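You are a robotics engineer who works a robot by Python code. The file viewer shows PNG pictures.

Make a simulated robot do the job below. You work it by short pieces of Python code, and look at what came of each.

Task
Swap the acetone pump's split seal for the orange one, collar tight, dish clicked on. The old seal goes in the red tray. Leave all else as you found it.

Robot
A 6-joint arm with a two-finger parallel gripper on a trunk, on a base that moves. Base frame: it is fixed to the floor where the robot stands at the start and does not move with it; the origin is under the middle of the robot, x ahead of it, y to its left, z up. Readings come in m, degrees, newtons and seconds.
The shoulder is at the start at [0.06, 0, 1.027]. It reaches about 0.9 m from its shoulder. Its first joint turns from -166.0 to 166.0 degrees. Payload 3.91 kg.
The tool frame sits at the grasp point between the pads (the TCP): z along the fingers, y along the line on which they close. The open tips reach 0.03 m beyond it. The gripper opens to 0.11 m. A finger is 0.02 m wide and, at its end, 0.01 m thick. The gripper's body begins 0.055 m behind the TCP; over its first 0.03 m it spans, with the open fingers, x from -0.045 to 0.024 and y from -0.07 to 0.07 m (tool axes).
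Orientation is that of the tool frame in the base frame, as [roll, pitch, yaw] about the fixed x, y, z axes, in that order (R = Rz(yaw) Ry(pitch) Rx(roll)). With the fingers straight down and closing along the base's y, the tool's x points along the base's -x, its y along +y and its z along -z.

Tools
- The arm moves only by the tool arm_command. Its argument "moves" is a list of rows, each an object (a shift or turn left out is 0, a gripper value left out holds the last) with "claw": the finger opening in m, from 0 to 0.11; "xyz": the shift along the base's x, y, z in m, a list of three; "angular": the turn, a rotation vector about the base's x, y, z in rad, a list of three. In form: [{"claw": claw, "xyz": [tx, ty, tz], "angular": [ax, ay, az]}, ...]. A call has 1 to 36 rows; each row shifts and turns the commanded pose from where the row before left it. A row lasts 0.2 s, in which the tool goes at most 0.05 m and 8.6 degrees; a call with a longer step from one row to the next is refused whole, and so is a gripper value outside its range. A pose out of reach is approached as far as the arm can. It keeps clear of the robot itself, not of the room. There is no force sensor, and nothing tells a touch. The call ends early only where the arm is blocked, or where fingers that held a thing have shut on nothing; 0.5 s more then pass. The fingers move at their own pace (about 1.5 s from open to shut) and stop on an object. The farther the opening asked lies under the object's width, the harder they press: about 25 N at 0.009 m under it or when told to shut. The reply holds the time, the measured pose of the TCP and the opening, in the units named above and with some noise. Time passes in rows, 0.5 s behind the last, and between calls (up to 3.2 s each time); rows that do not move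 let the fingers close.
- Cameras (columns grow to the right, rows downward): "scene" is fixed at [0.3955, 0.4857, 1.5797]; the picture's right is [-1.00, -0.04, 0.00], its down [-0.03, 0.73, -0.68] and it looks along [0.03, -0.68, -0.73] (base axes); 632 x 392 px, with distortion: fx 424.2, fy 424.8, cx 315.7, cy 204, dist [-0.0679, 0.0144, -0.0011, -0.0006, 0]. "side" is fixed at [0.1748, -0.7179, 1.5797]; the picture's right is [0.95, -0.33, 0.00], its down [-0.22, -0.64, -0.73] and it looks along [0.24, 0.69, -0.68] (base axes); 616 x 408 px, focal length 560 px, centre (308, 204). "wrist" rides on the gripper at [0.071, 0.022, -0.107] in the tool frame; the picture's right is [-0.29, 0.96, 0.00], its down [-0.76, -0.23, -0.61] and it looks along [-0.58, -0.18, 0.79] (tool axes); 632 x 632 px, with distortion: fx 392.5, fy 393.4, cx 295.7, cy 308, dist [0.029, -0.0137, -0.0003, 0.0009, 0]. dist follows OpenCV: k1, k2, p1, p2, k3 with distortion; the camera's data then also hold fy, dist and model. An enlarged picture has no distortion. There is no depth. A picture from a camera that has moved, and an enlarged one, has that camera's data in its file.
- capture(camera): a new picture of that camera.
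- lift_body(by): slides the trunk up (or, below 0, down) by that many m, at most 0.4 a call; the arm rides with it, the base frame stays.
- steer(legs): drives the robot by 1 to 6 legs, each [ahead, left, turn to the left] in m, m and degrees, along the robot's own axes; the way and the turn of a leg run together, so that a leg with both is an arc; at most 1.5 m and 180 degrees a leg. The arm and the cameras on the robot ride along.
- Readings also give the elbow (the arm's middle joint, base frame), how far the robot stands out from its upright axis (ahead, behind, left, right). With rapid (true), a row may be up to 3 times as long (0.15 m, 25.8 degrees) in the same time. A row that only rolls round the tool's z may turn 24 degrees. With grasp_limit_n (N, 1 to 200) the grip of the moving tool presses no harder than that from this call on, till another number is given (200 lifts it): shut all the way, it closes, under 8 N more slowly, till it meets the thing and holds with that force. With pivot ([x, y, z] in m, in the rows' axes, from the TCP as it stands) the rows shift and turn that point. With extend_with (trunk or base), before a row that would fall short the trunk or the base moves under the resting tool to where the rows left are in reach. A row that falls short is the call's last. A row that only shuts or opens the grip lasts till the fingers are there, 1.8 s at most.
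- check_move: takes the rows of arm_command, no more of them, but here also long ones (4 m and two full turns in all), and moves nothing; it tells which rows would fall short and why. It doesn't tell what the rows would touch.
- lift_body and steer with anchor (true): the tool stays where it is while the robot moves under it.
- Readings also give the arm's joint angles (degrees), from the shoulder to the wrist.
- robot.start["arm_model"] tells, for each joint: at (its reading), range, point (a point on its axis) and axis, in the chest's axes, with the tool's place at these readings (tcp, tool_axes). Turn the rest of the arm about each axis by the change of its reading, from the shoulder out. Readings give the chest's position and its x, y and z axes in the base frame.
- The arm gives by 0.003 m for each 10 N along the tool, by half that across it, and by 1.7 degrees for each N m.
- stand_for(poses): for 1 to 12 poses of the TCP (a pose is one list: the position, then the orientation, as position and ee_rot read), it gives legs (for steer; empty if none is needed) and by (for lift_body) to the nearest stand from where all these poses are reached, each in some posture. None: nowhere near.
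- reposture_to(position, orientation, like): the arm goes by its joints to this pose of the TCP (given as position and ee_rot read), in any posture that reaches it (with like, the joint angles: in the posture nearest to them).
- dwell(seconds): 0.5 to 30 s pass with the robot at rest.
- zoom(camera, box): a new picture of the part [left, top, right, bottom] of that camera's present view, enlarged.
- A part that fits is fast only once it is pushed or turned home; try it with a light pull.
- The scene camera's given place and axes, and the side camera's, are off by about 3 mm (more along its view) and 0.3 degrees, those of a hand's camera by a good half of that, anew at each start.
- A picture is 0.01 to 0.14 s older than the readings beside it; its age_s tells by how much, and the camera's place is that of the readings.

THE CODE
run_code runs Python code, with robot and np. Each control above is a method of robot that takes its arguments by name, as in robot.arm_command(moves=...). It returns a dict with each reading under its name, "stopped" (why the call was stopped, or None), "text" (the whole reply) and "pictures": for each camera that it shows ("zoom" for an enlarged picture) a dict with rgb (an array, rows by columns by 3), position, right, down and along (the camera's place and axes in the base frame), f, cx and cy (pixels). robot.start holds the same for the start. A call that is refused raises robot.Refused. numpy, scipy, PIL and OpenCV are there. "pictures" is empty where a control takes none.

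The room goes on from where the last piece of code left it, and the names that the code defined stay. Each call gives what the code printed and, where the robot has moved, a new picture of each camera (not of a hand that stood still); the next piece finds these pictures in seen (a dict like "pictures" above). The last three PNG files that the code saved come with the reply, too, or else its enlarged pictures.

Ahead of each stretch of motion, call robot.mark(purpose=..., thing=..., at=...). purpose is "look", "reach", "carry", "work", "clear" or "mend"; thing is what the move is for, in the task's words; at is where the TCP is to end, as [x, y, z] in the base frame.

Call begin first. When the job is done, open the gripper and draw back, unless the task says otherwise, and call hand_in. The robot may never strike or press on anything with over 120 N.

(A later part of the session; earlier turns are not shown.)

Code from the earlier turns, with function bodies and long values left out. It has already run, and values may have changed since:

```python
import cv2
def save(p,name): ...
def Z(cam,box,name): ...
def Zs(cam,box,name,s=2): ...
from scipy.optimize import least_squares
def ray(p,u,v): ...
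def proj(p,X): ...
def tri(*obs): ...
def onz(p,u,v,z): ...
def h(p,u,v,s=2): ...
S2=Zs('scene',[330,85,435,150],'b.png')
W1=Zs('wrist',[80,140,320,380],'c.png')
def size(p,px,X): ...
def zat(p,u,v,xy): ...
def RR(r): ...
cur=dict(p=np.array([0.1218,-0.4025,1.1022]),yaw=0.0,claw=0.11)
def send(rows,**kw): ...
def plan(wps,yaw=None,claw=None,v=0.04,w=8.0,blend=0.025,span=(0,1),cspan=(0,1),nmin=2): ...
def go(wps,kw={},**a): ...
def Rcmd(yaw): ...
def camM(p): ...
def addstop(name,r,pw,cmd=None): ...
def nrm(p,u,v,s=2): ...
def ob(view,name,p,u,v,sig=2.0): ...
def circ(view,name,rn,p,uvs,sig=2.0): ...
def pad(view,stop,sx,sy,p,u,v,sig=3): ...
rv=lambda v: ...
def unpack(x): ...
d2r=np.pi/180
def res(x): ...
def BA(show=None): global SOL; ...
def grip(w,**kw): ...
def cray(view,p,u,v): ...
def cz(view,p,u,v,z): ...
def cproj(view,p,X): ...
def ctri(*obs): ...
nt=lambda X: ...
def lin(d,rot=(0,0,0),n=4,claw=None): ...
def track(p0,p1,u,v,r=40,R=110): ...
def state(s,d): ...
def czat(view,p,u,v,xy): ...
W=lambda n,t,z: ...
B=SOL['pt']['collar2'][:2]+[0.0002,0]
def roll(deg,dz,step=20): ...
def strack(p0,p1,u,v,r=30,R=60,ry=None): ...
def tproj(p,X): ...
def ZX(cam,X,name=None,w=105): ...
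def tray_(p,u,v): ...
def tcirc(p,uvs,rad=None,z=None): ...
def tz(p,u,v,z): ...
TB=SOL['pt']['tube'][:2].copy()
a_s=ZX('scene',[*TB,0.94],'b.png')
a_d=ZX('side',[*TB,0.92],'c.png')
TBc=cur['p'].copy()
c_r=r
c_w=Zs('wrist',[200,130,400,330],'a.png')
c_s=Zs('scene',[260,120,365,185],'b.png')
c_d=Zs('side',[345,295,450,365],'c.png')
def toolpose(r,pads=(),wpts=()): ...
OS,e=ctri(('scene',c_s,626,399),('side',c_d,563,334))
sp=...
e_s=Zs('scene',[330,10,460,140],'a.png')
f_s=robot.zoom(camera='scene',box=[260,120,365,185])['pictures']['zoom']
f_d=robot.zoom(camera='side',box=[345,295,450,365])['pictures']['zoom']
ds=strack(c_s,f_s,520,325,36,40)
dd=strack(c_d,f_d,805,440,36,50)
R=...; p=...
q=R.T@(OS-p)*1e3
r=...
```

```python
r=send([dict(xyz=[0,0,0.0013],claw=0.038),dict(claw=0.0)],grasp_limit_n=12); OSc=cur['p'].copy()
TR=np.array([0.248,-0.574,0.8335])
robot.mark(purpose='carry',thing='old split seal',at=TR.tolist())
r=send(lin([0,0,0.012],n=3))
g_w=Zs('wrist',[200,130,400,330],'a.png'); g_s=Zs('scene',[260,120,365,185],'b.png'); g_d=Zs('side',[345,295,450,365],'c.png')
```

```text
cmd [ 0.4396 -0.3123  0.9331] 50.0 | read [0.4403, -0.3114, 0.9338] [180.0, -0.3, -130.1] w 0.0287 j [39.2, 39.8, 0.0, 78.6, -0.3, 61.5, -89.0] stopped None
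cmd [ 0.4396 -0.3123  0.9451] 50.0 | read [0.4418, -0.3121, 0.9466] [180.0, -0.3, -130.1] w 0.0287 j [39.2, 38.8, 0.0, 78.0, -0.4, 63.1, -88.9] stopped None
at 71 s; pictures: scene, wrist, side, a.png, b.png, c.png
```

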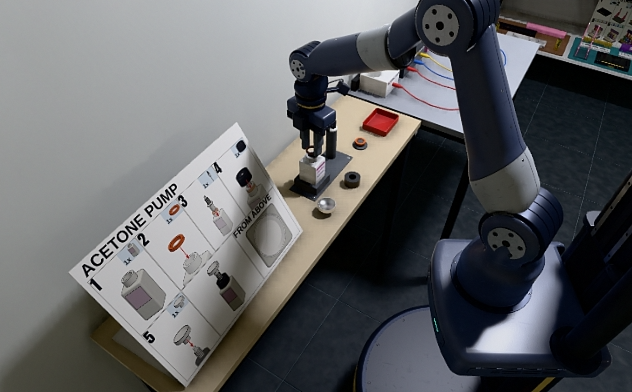

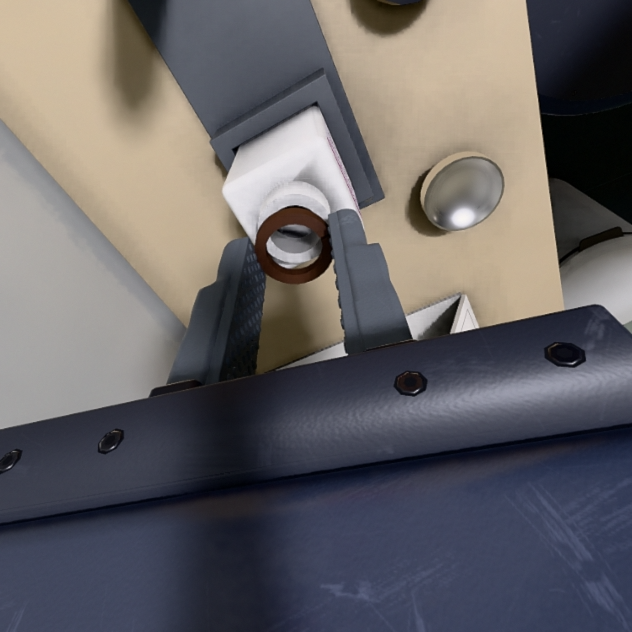

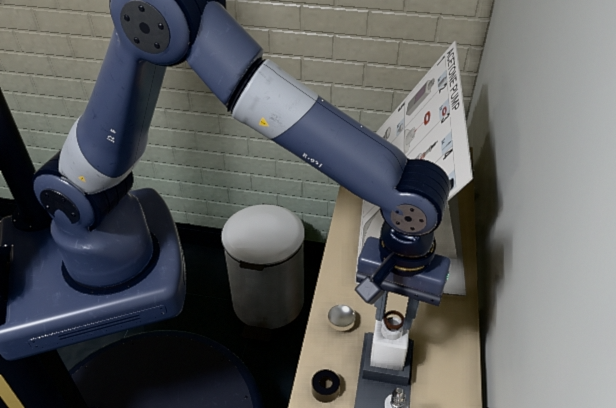

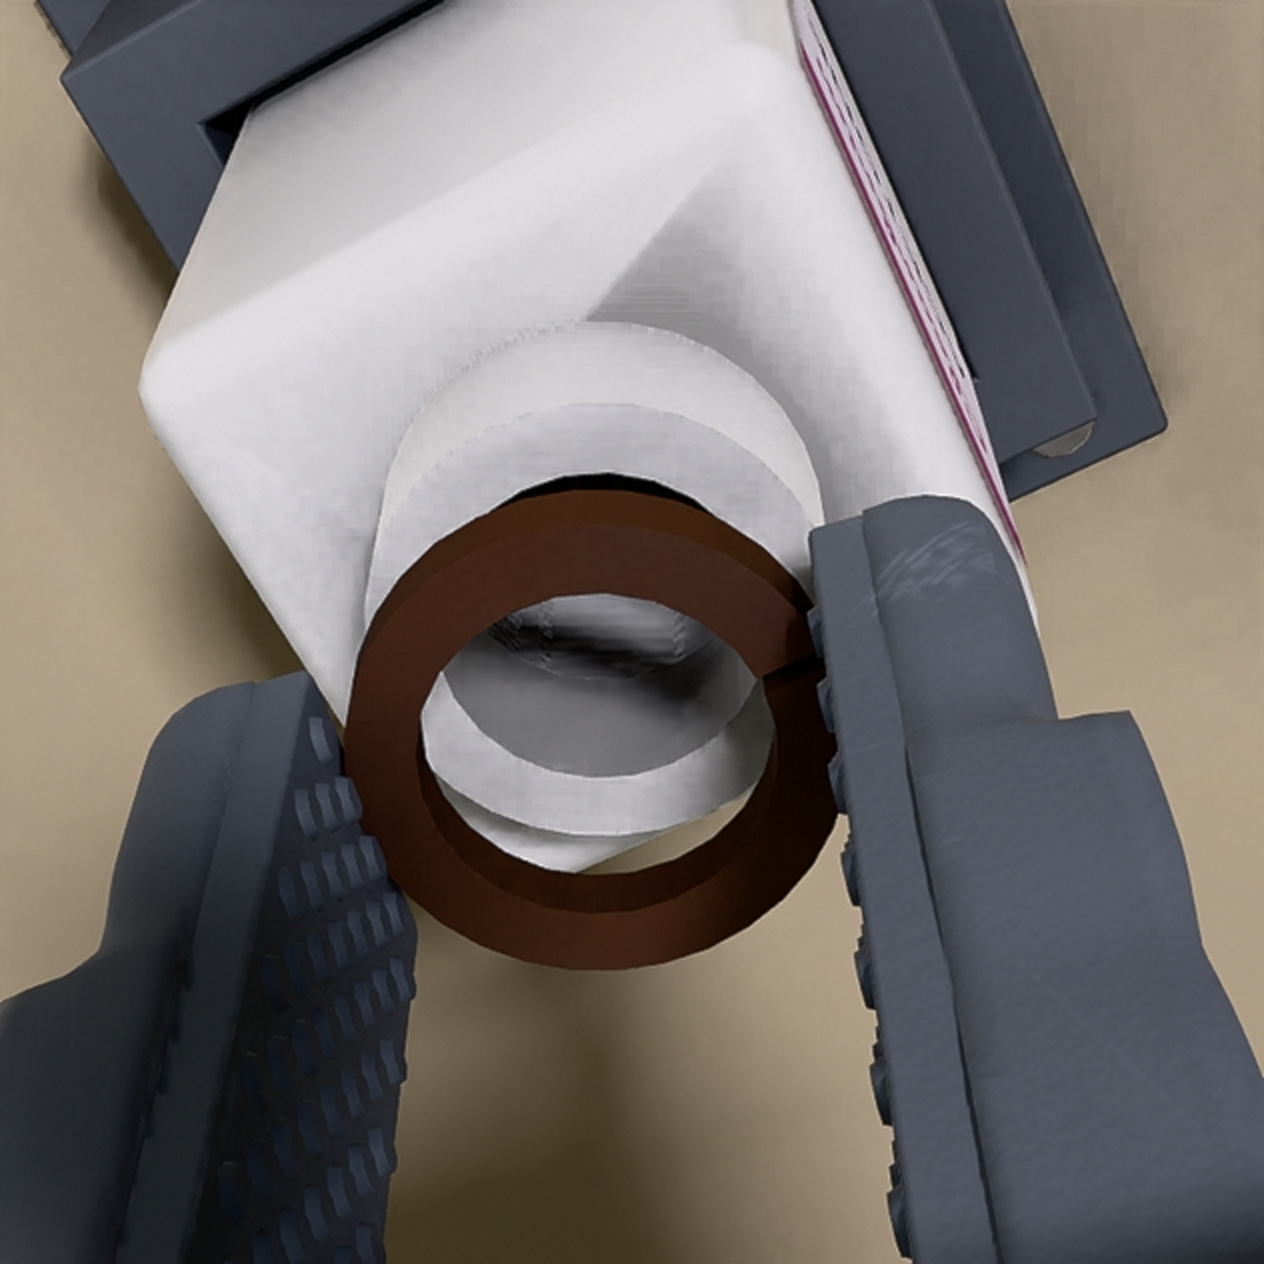

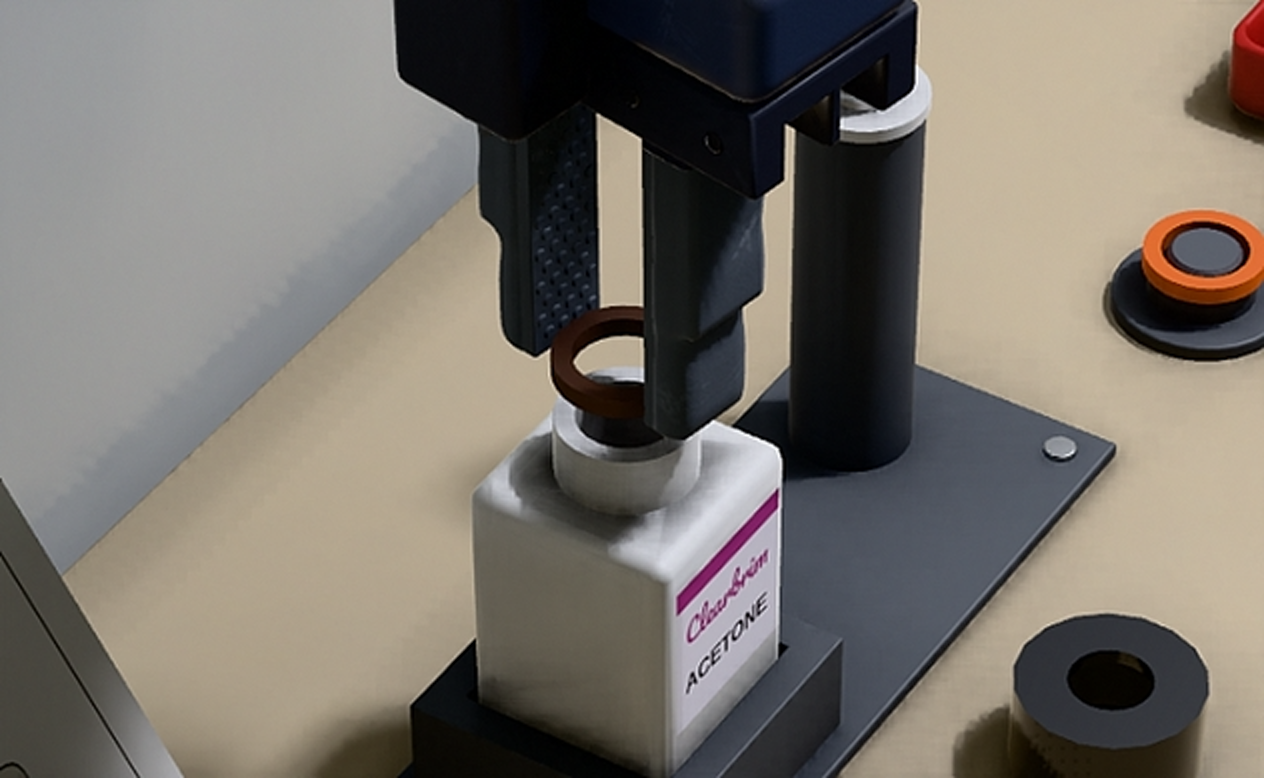

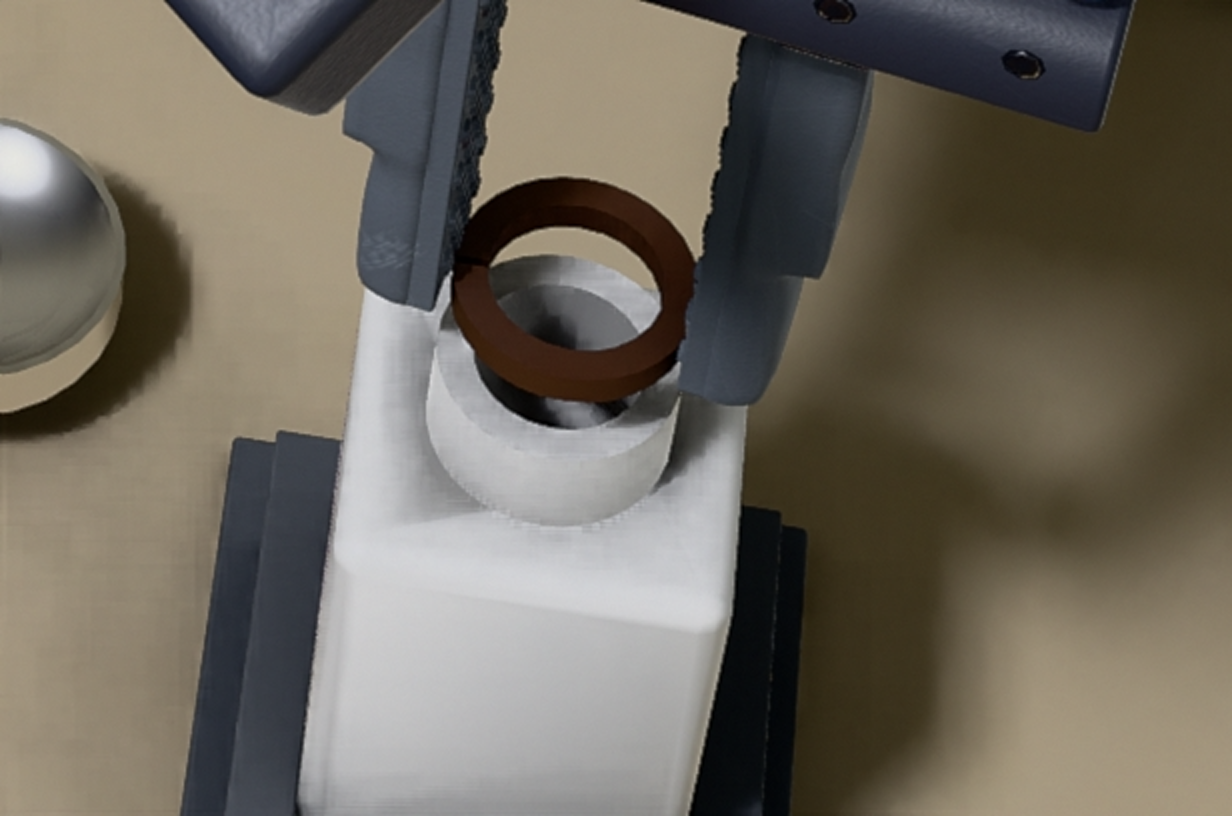

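```python
wp=[W(-0.012,-0.04,0.997),W(-0.03,-0.2,0.997),[*TR[:2],0.91],TR+[0,0,0.003]]
rows=plan(wp,yaw=0,span=(0.2,0.85),blend=0.05)
print(robot.check_move(moves=rows)['text'])
r=send(rows)
h_w=Zs('wrist',[130,80,470,420],'a.png'); h_s=ZX('scene',TR-[0,0,.02],'b.png')
```

```text
every row is in reach
cmd [ 0.248  -0.574   0.8365] -0.0 | read [0.2504, -0.574, 0.8381] [179.8, 0.0, -179.9] w 0.0287 j [71.7, 63.6, 0.0, 51.9, 0.1, 64.6, -71.8] stopped None
at 75 s; pictures: scene, wrist, side, a.png, b.png
```

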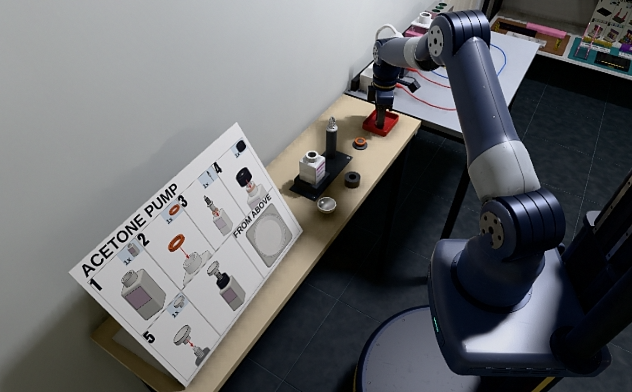

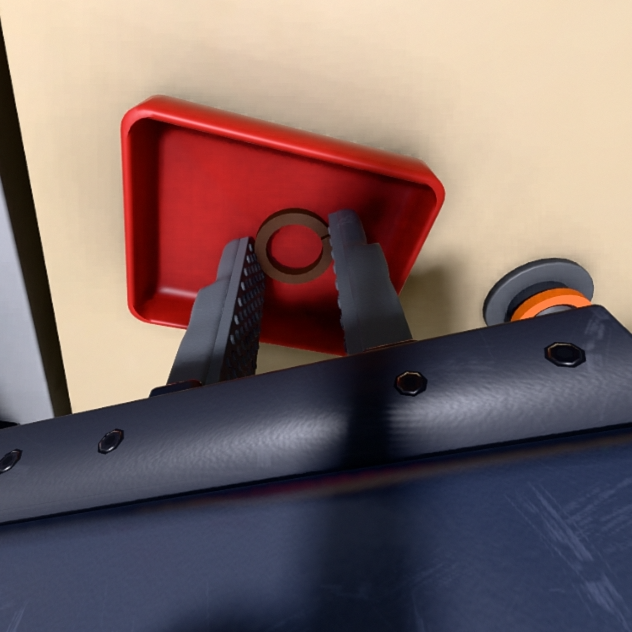

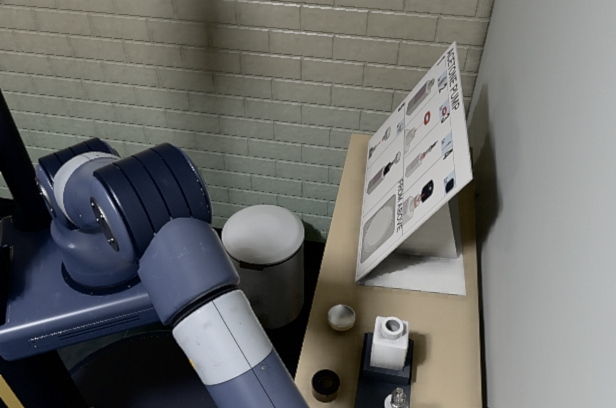

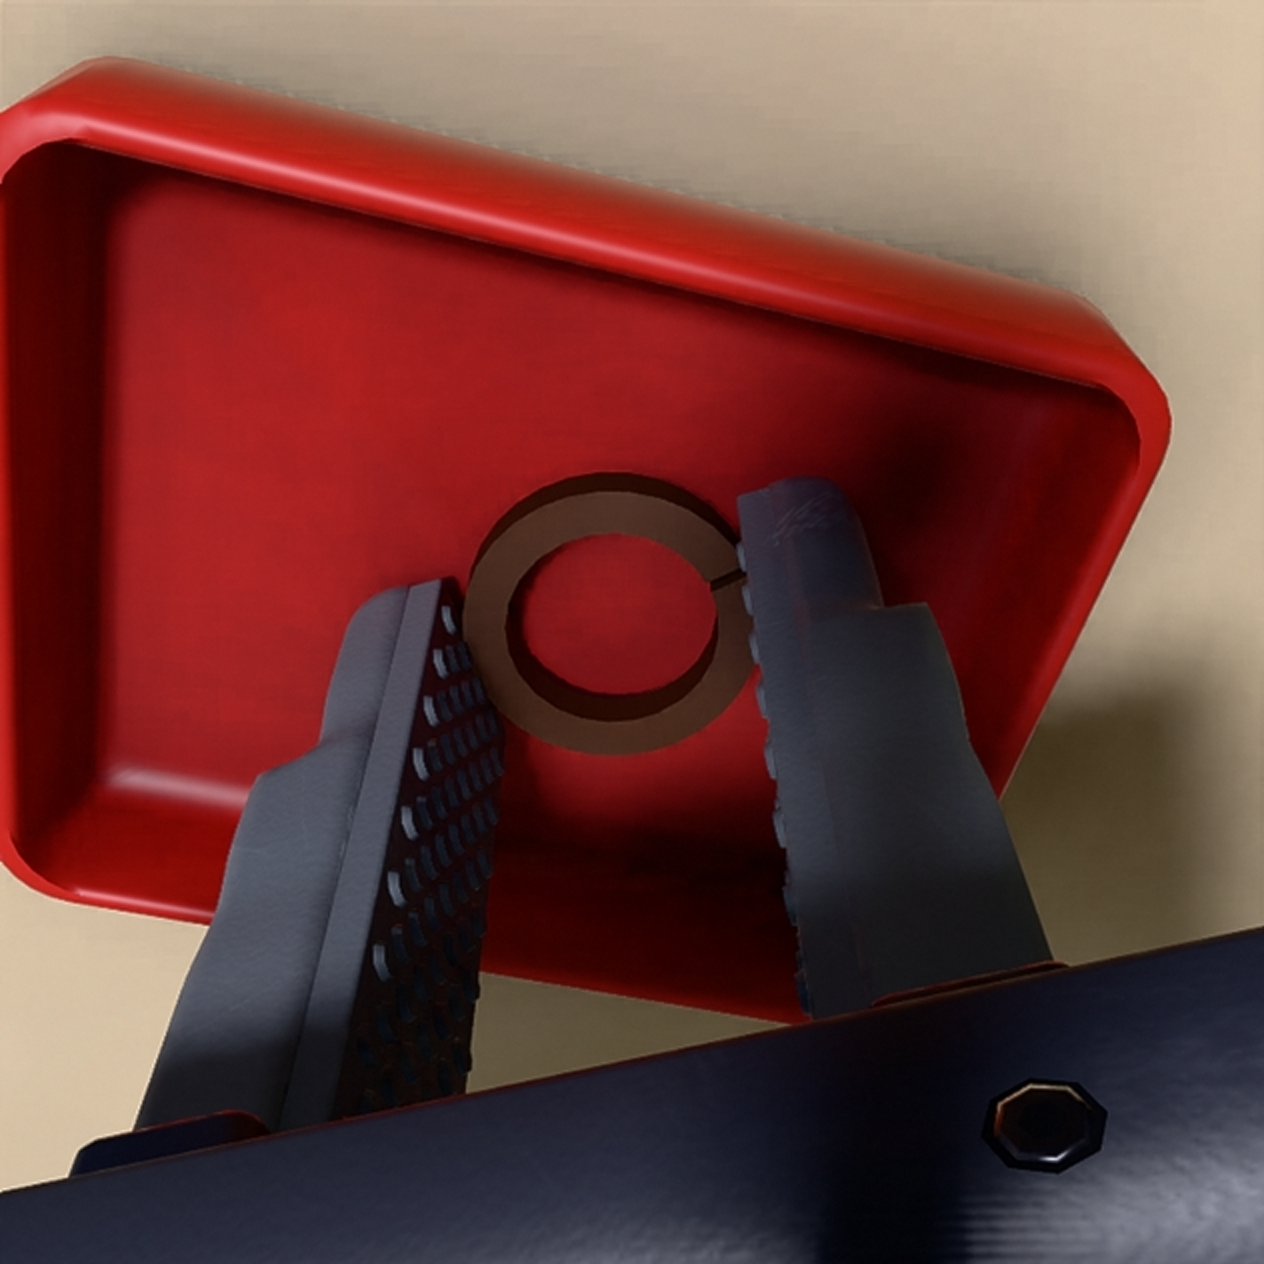

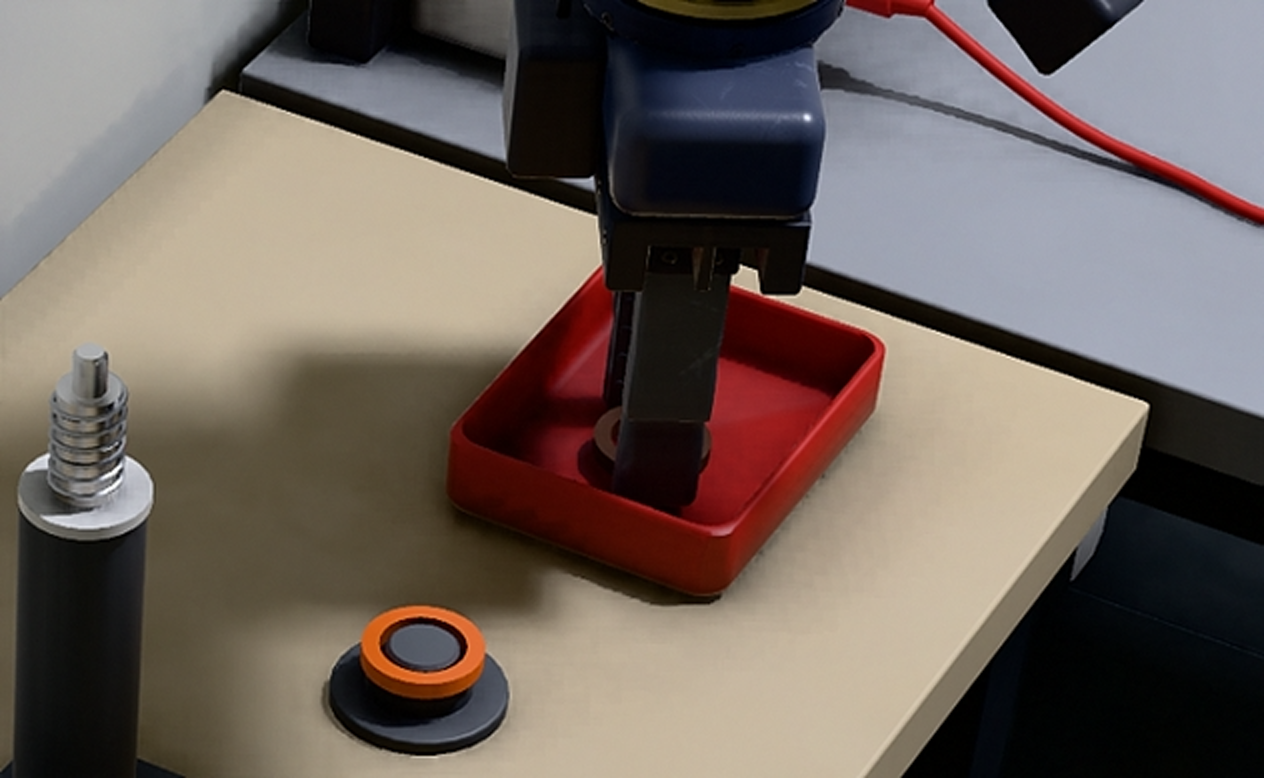

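```python
r=send(lin([0,0,-0.0035],n=2))
robot.mark(purpose='clear',thing='old split seal',at=[*TR[:2],0.87])
r=grip(0.040)
NS=SOL['pt']['seal'].copy()
robot.mark(purpose='reach',thing='orange seal',at=[*NS[:2],0.842])
r=go([[*TR[:2],0.882],[*NS[:2],0.882],[*NS[:2],0.849]],yaw=50,span=(0.18,0.9),blend=0.02,v=0.03)
i_r=r;i_w=Zs('wrist',[200,130,400,330],'a.png'); i_s=ZX('scene',NS,'b.png')
```

```text
cmd [ 0.248 -0.574  0.833] -0.0 | read [0.2493, -0.5729, 0.8354] [179.8, 0.0, -179.9] w 0.0287 j [71.7, 63.9, 0.0, 52.0, 0.1, 64.2, -71.9] stopped None
cmd [ 0.248 -0.574  0.833] -0.0 | read [0.2488, -0.5725, 0.8347] [179.7, 0.0, -179.9] w 0.04 j [71.7, 63.9, 0.0, 52.1, 0.1, 64.1, -71.8] stopped None
cmd [ 0.3095 -0.4807  0.849 ] 50.0 | read [0.3095, -0.4774, 0.8493] [179.8, -0.2, -130.1] w 0.04 j [62.3, 53.7, 0.0, 69.8, -0.3, 56.5, -112.0] stopped None
at 78 s; pictures: scene, wrist, side, a.png, b.png
```

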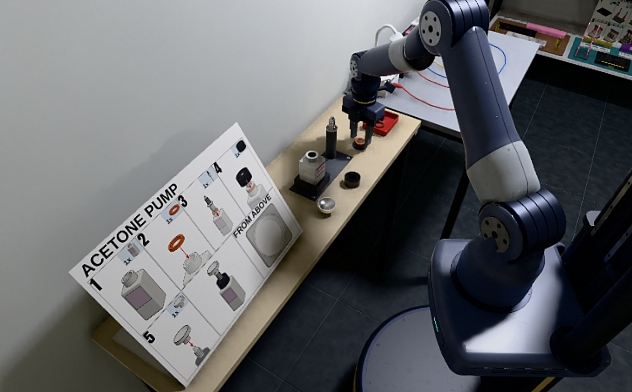

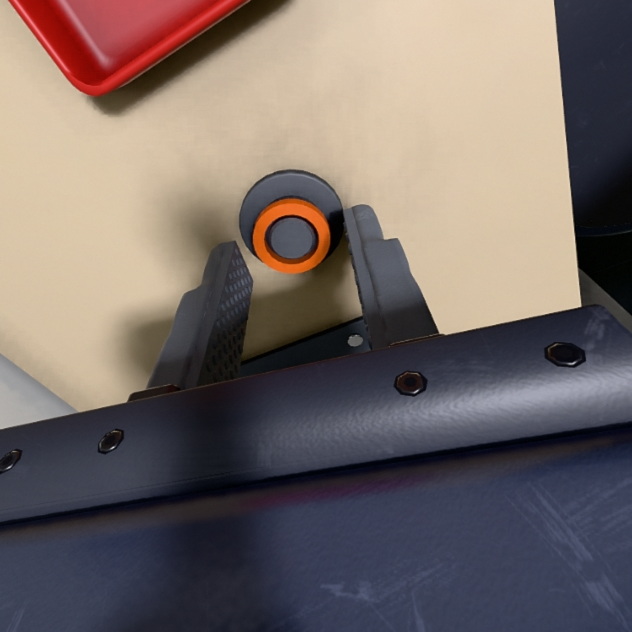

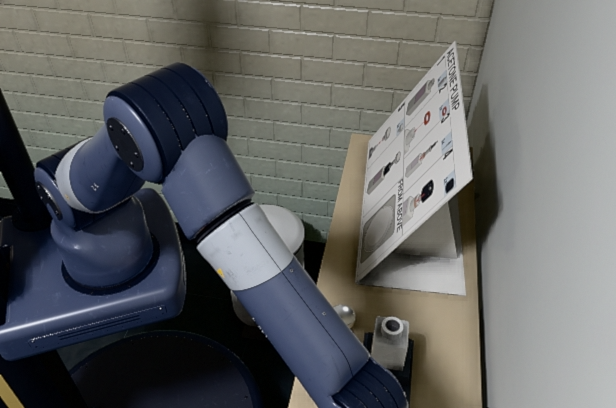

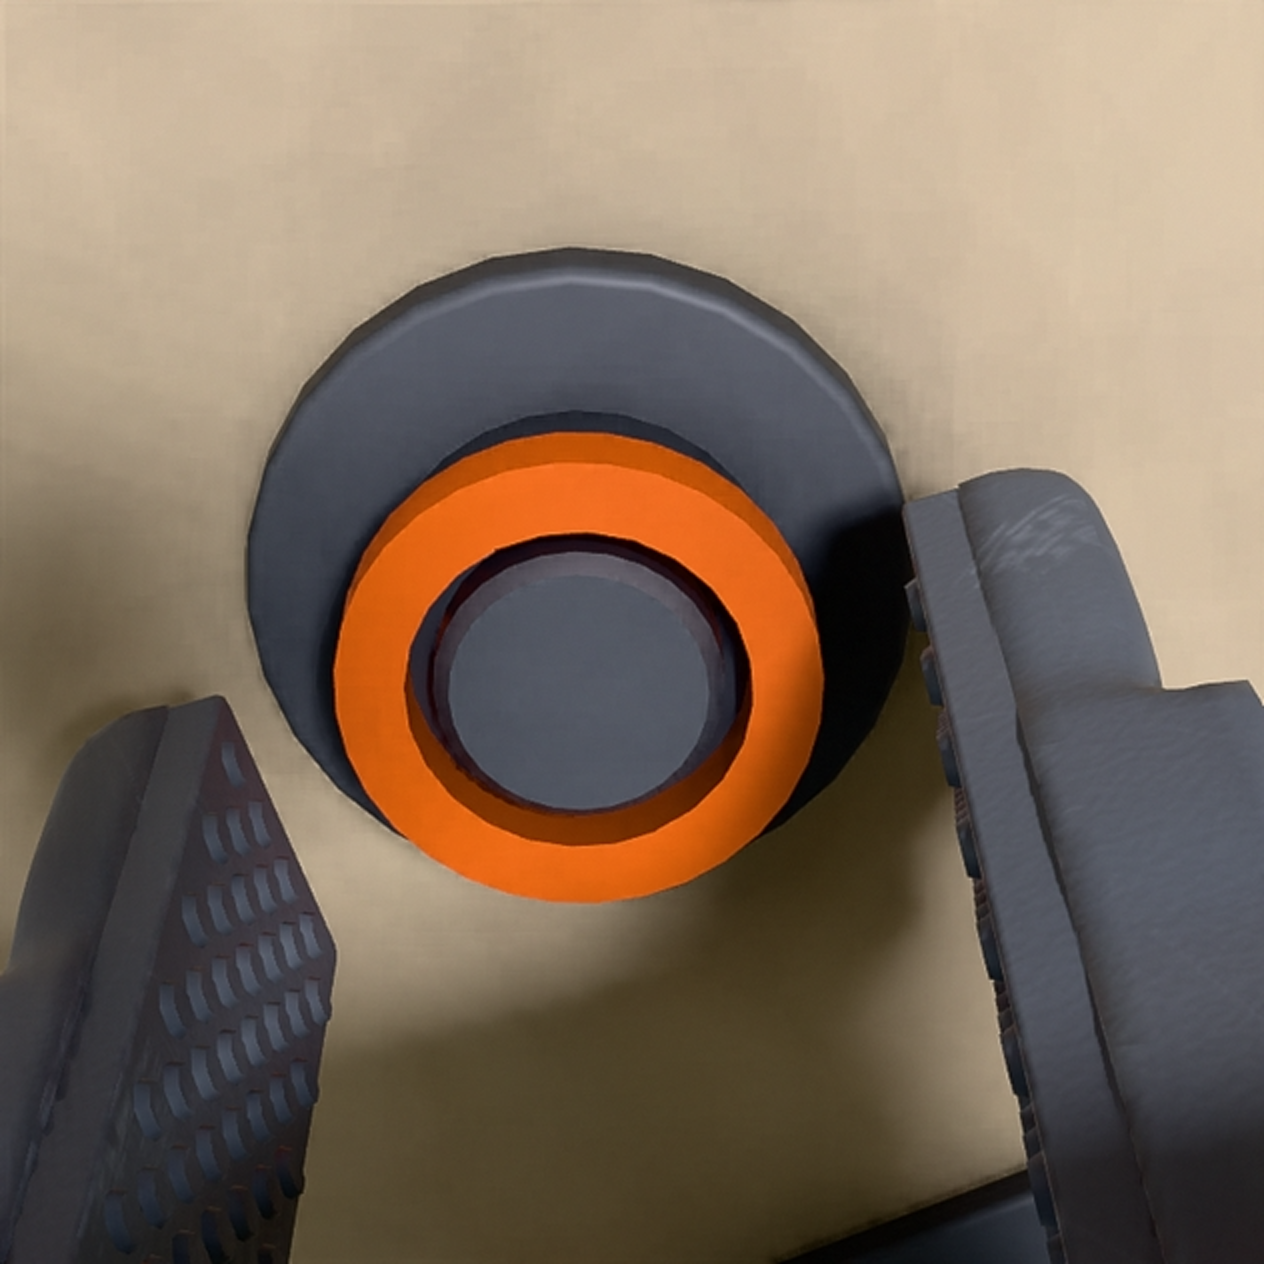

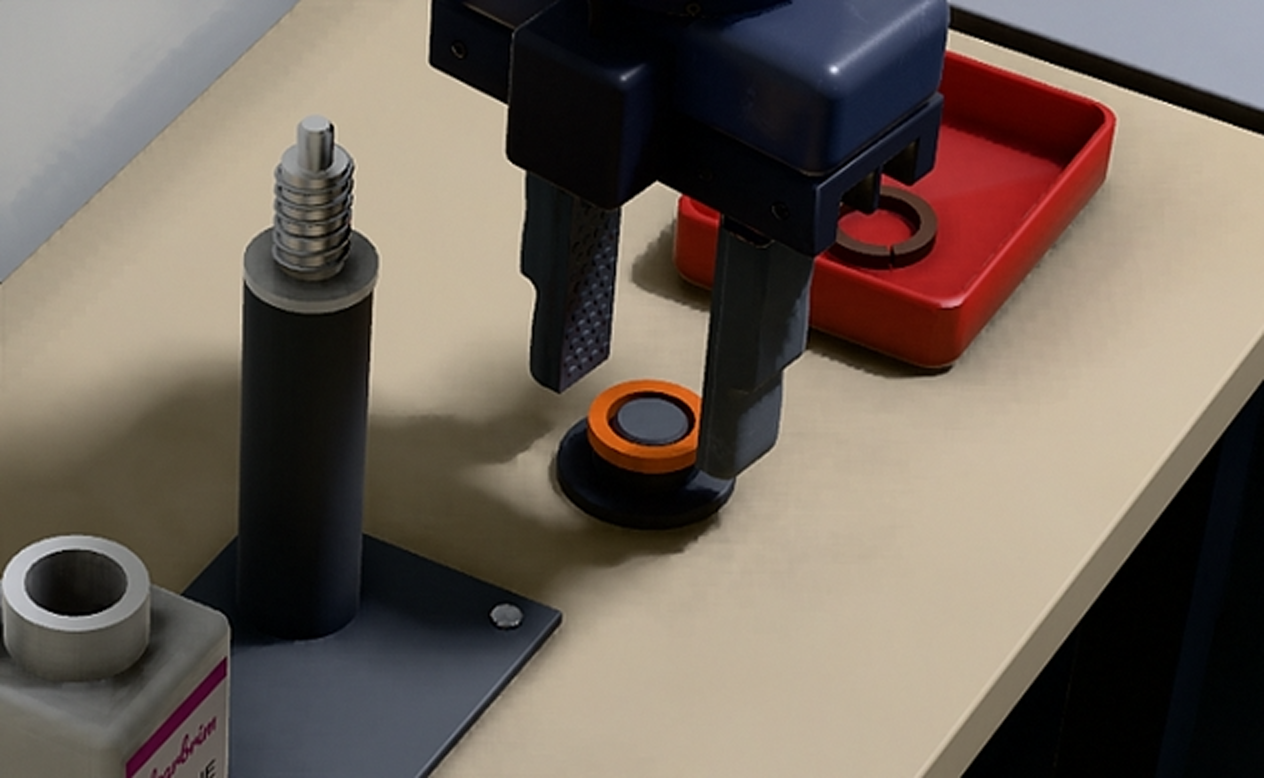

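```python
p,R=toolpose(i_r,[('scene',i_s,-1,-1,559,394),('scene',i_s,1,-1,609,355)],[(i_w,'seal',579,693)])
q=R.T@(NS-p); print('seal in tool',(q*1e3).round(2),cproj('scene',i_s,NS))
print(tcirc(i_w,[(335,685),(350,760),(400,833),(480,884),(580,903),(680,885),(762,832),(808,760),(824,685),(578,463),(680,483),(478,482)],rad=0.01492))
def orange(p):
    a=cv2.resize(p['rgb'],None,fx=2,fy=2,interpolation=cv2.INTER_CUBIC).astype(int); return ((a[...,0]-a[...,2])>70)&(a[...,0]>1.5*a[...,1])
d=R@(q-[0,0,0.0270]); print(d.round(4))
r=send(lin(d+[0,0,0.0003],n=3))
j_s=ZX('scene',NS,'b.png'); j_w=Zs('wrist',[200,130,400,330],'a.png')
ds=strack(i_s,j_s,565,365,30,50); dw=strack(i_w,j_w,579,690,200,100); print(ds,dw)
p,R=toolpose(r,[('scene',i_s,-1,-1,*(ds+[559,394])),('scene',i_s,1,-1,*(ds+[609,355]))],[(i_w,'seal',*(dw+[579,693]))])
q=R.T@(NS-p); print('seal in tool',(q*1e3).round(2))
```

```text
tool [ 0.3098 -0.4788  0.849 ] minus cmd [ 0.4  1.9 -0. ] maxres 1.4
seal in tool [ 1.56 -1.07 33.91] [[651.73901193 419.25279749]]
(array([ 2.18, -0.83, 32.11]), 0.08)
[-0.0002 -0.0019 -0.0069]
cmd [ 0.3092 -0.4826  0.8424] 50.0 | read [0.3075, -0.4818, 0.8423] [179.9, -0.2, -130.1] w 0.04 j [62.6, 54.7, 0.0, 69.4, -0.3, 55.9, -112.2] stopped None
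[ 2.1 15.4] [34.5 90.8]
tool [ 0.3088 -0.4819  0.842 ] minus cmd [-0.4  0.7 -0.4] maxres 1.3
seal in tool [-1.42  0.24 26.92]
at 80 s; pictures: scene, wrist, side, b.png, a.png
```

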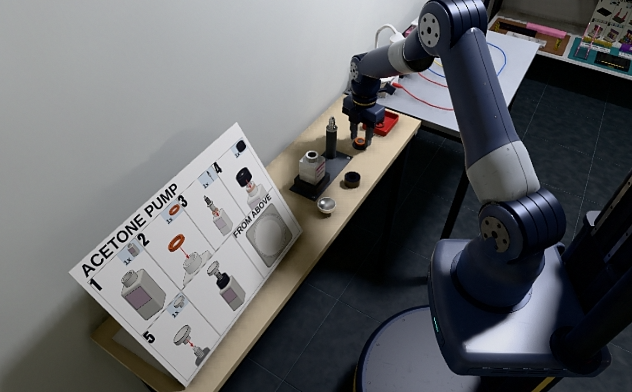

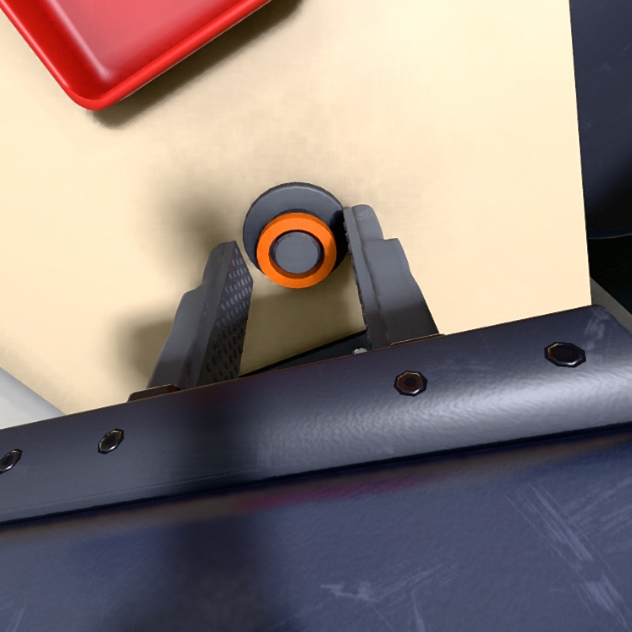

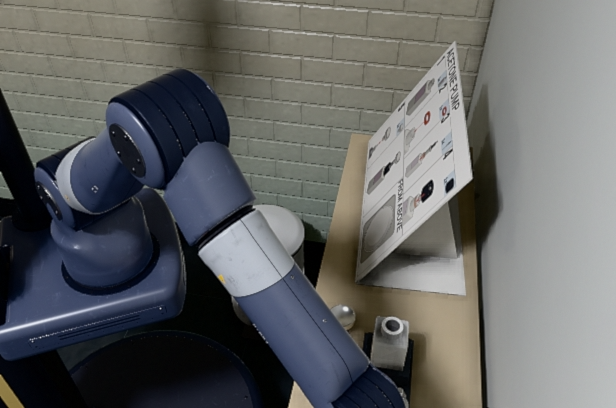

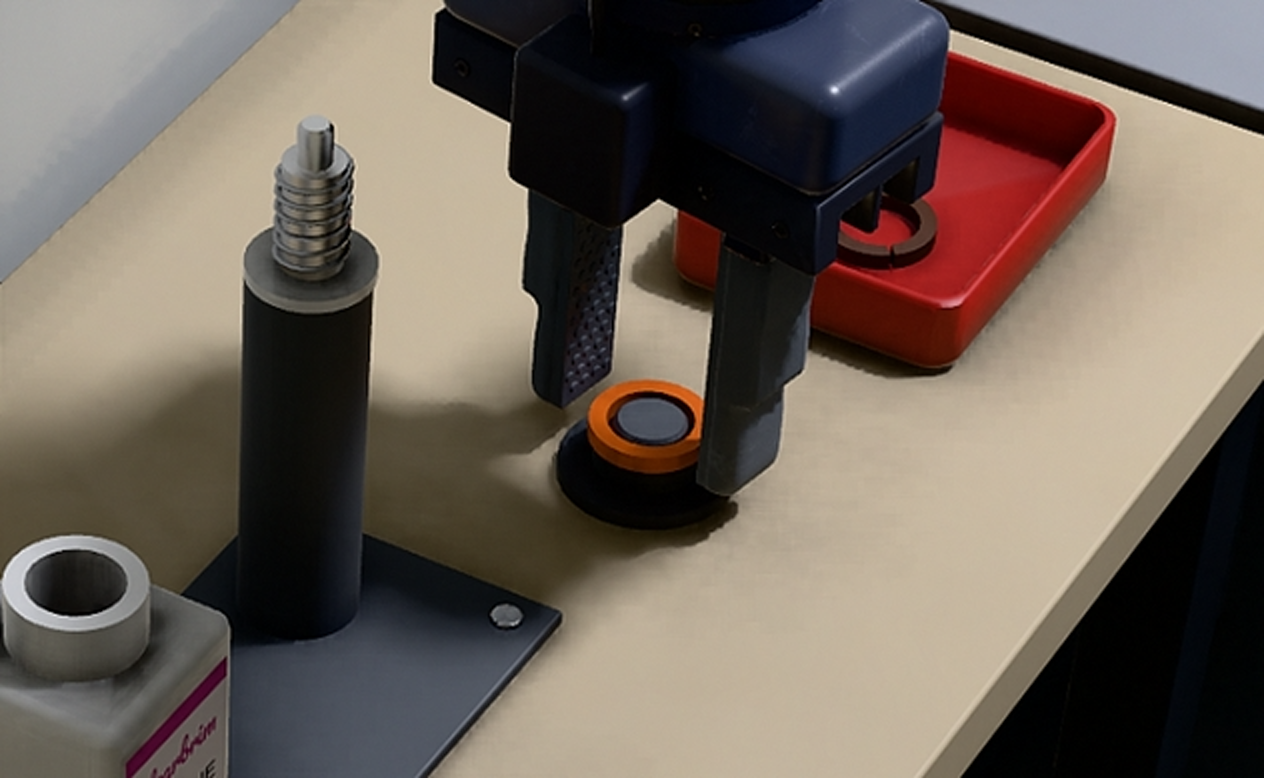

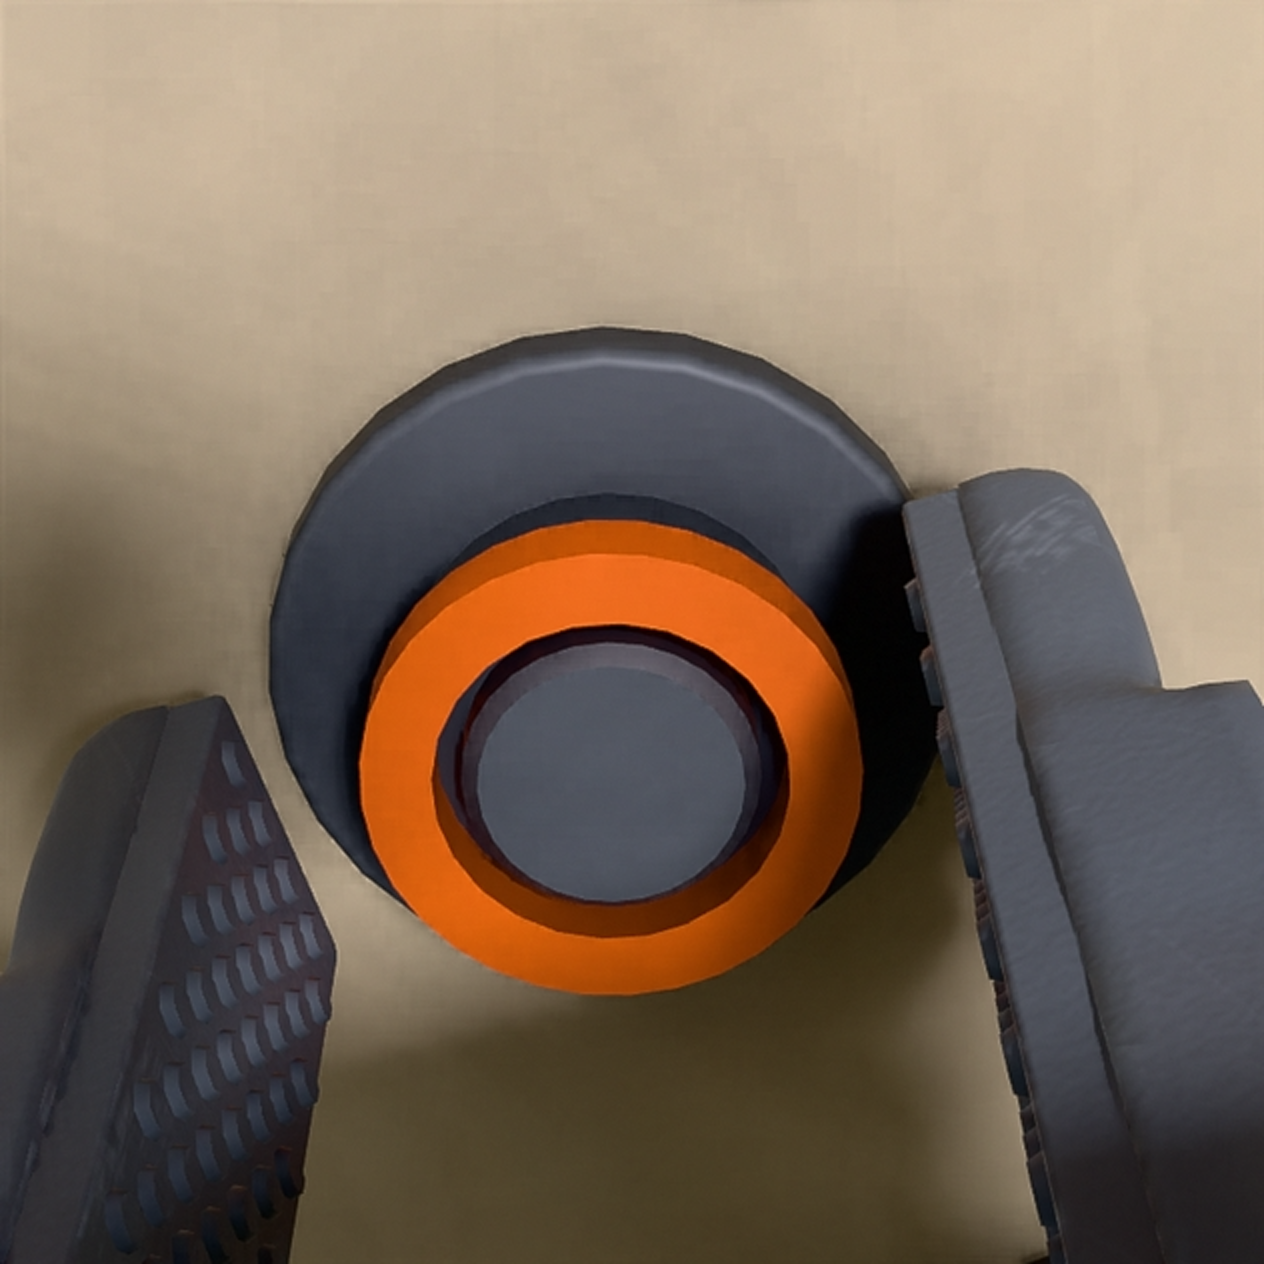

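```python
r=grip(0.0)
robot.mark(purpose='carry',thing='orange seal',at=[0.439,-0.3136,0.933])
rows=lin([0,0,0.008],n=2); p0=cur['p'].copy(); cur['p']=p0+[0,0,0.008]
rows+=plan([[*p0[:2],0.998],[0.4388,-0.3132,0.998],[0.4388,-0.3132,0.938]],blend=0.04,v=0.04); cur['p']=p0
r=send(rows)
k_r=r;k_w=Zs('wrist',[200,130,400,330],'a.png'); k_s=Zs('scene',[260,120,365,185],'b.png'); k_d=Zs('side',[345,295,450,365],'c.png')
```

```text
cmd [ 0.3092 -0.4826  0.8424] 50.0 | read [0.3088, -0.4812, 0.8423] [179.7, -0.1, -130.1] w 0.0289 j [62.6, 54.8, 0.0, 69.2, -0.3, 56.1, -112.3] stopped None
cmd [ 0.4388 -0.3132  0.938 ] 50.0 | read [0.4394, -0.3108, 0.9398] [179.8, -0.1, -130.2] w 0.0289 j [39.4, 39.2, 0.0, 78.7, 0.0, 62.2, -89.1] stopped None
at 85 s; pictures: scene, wrist, side, a.png, b.png, c.png
```

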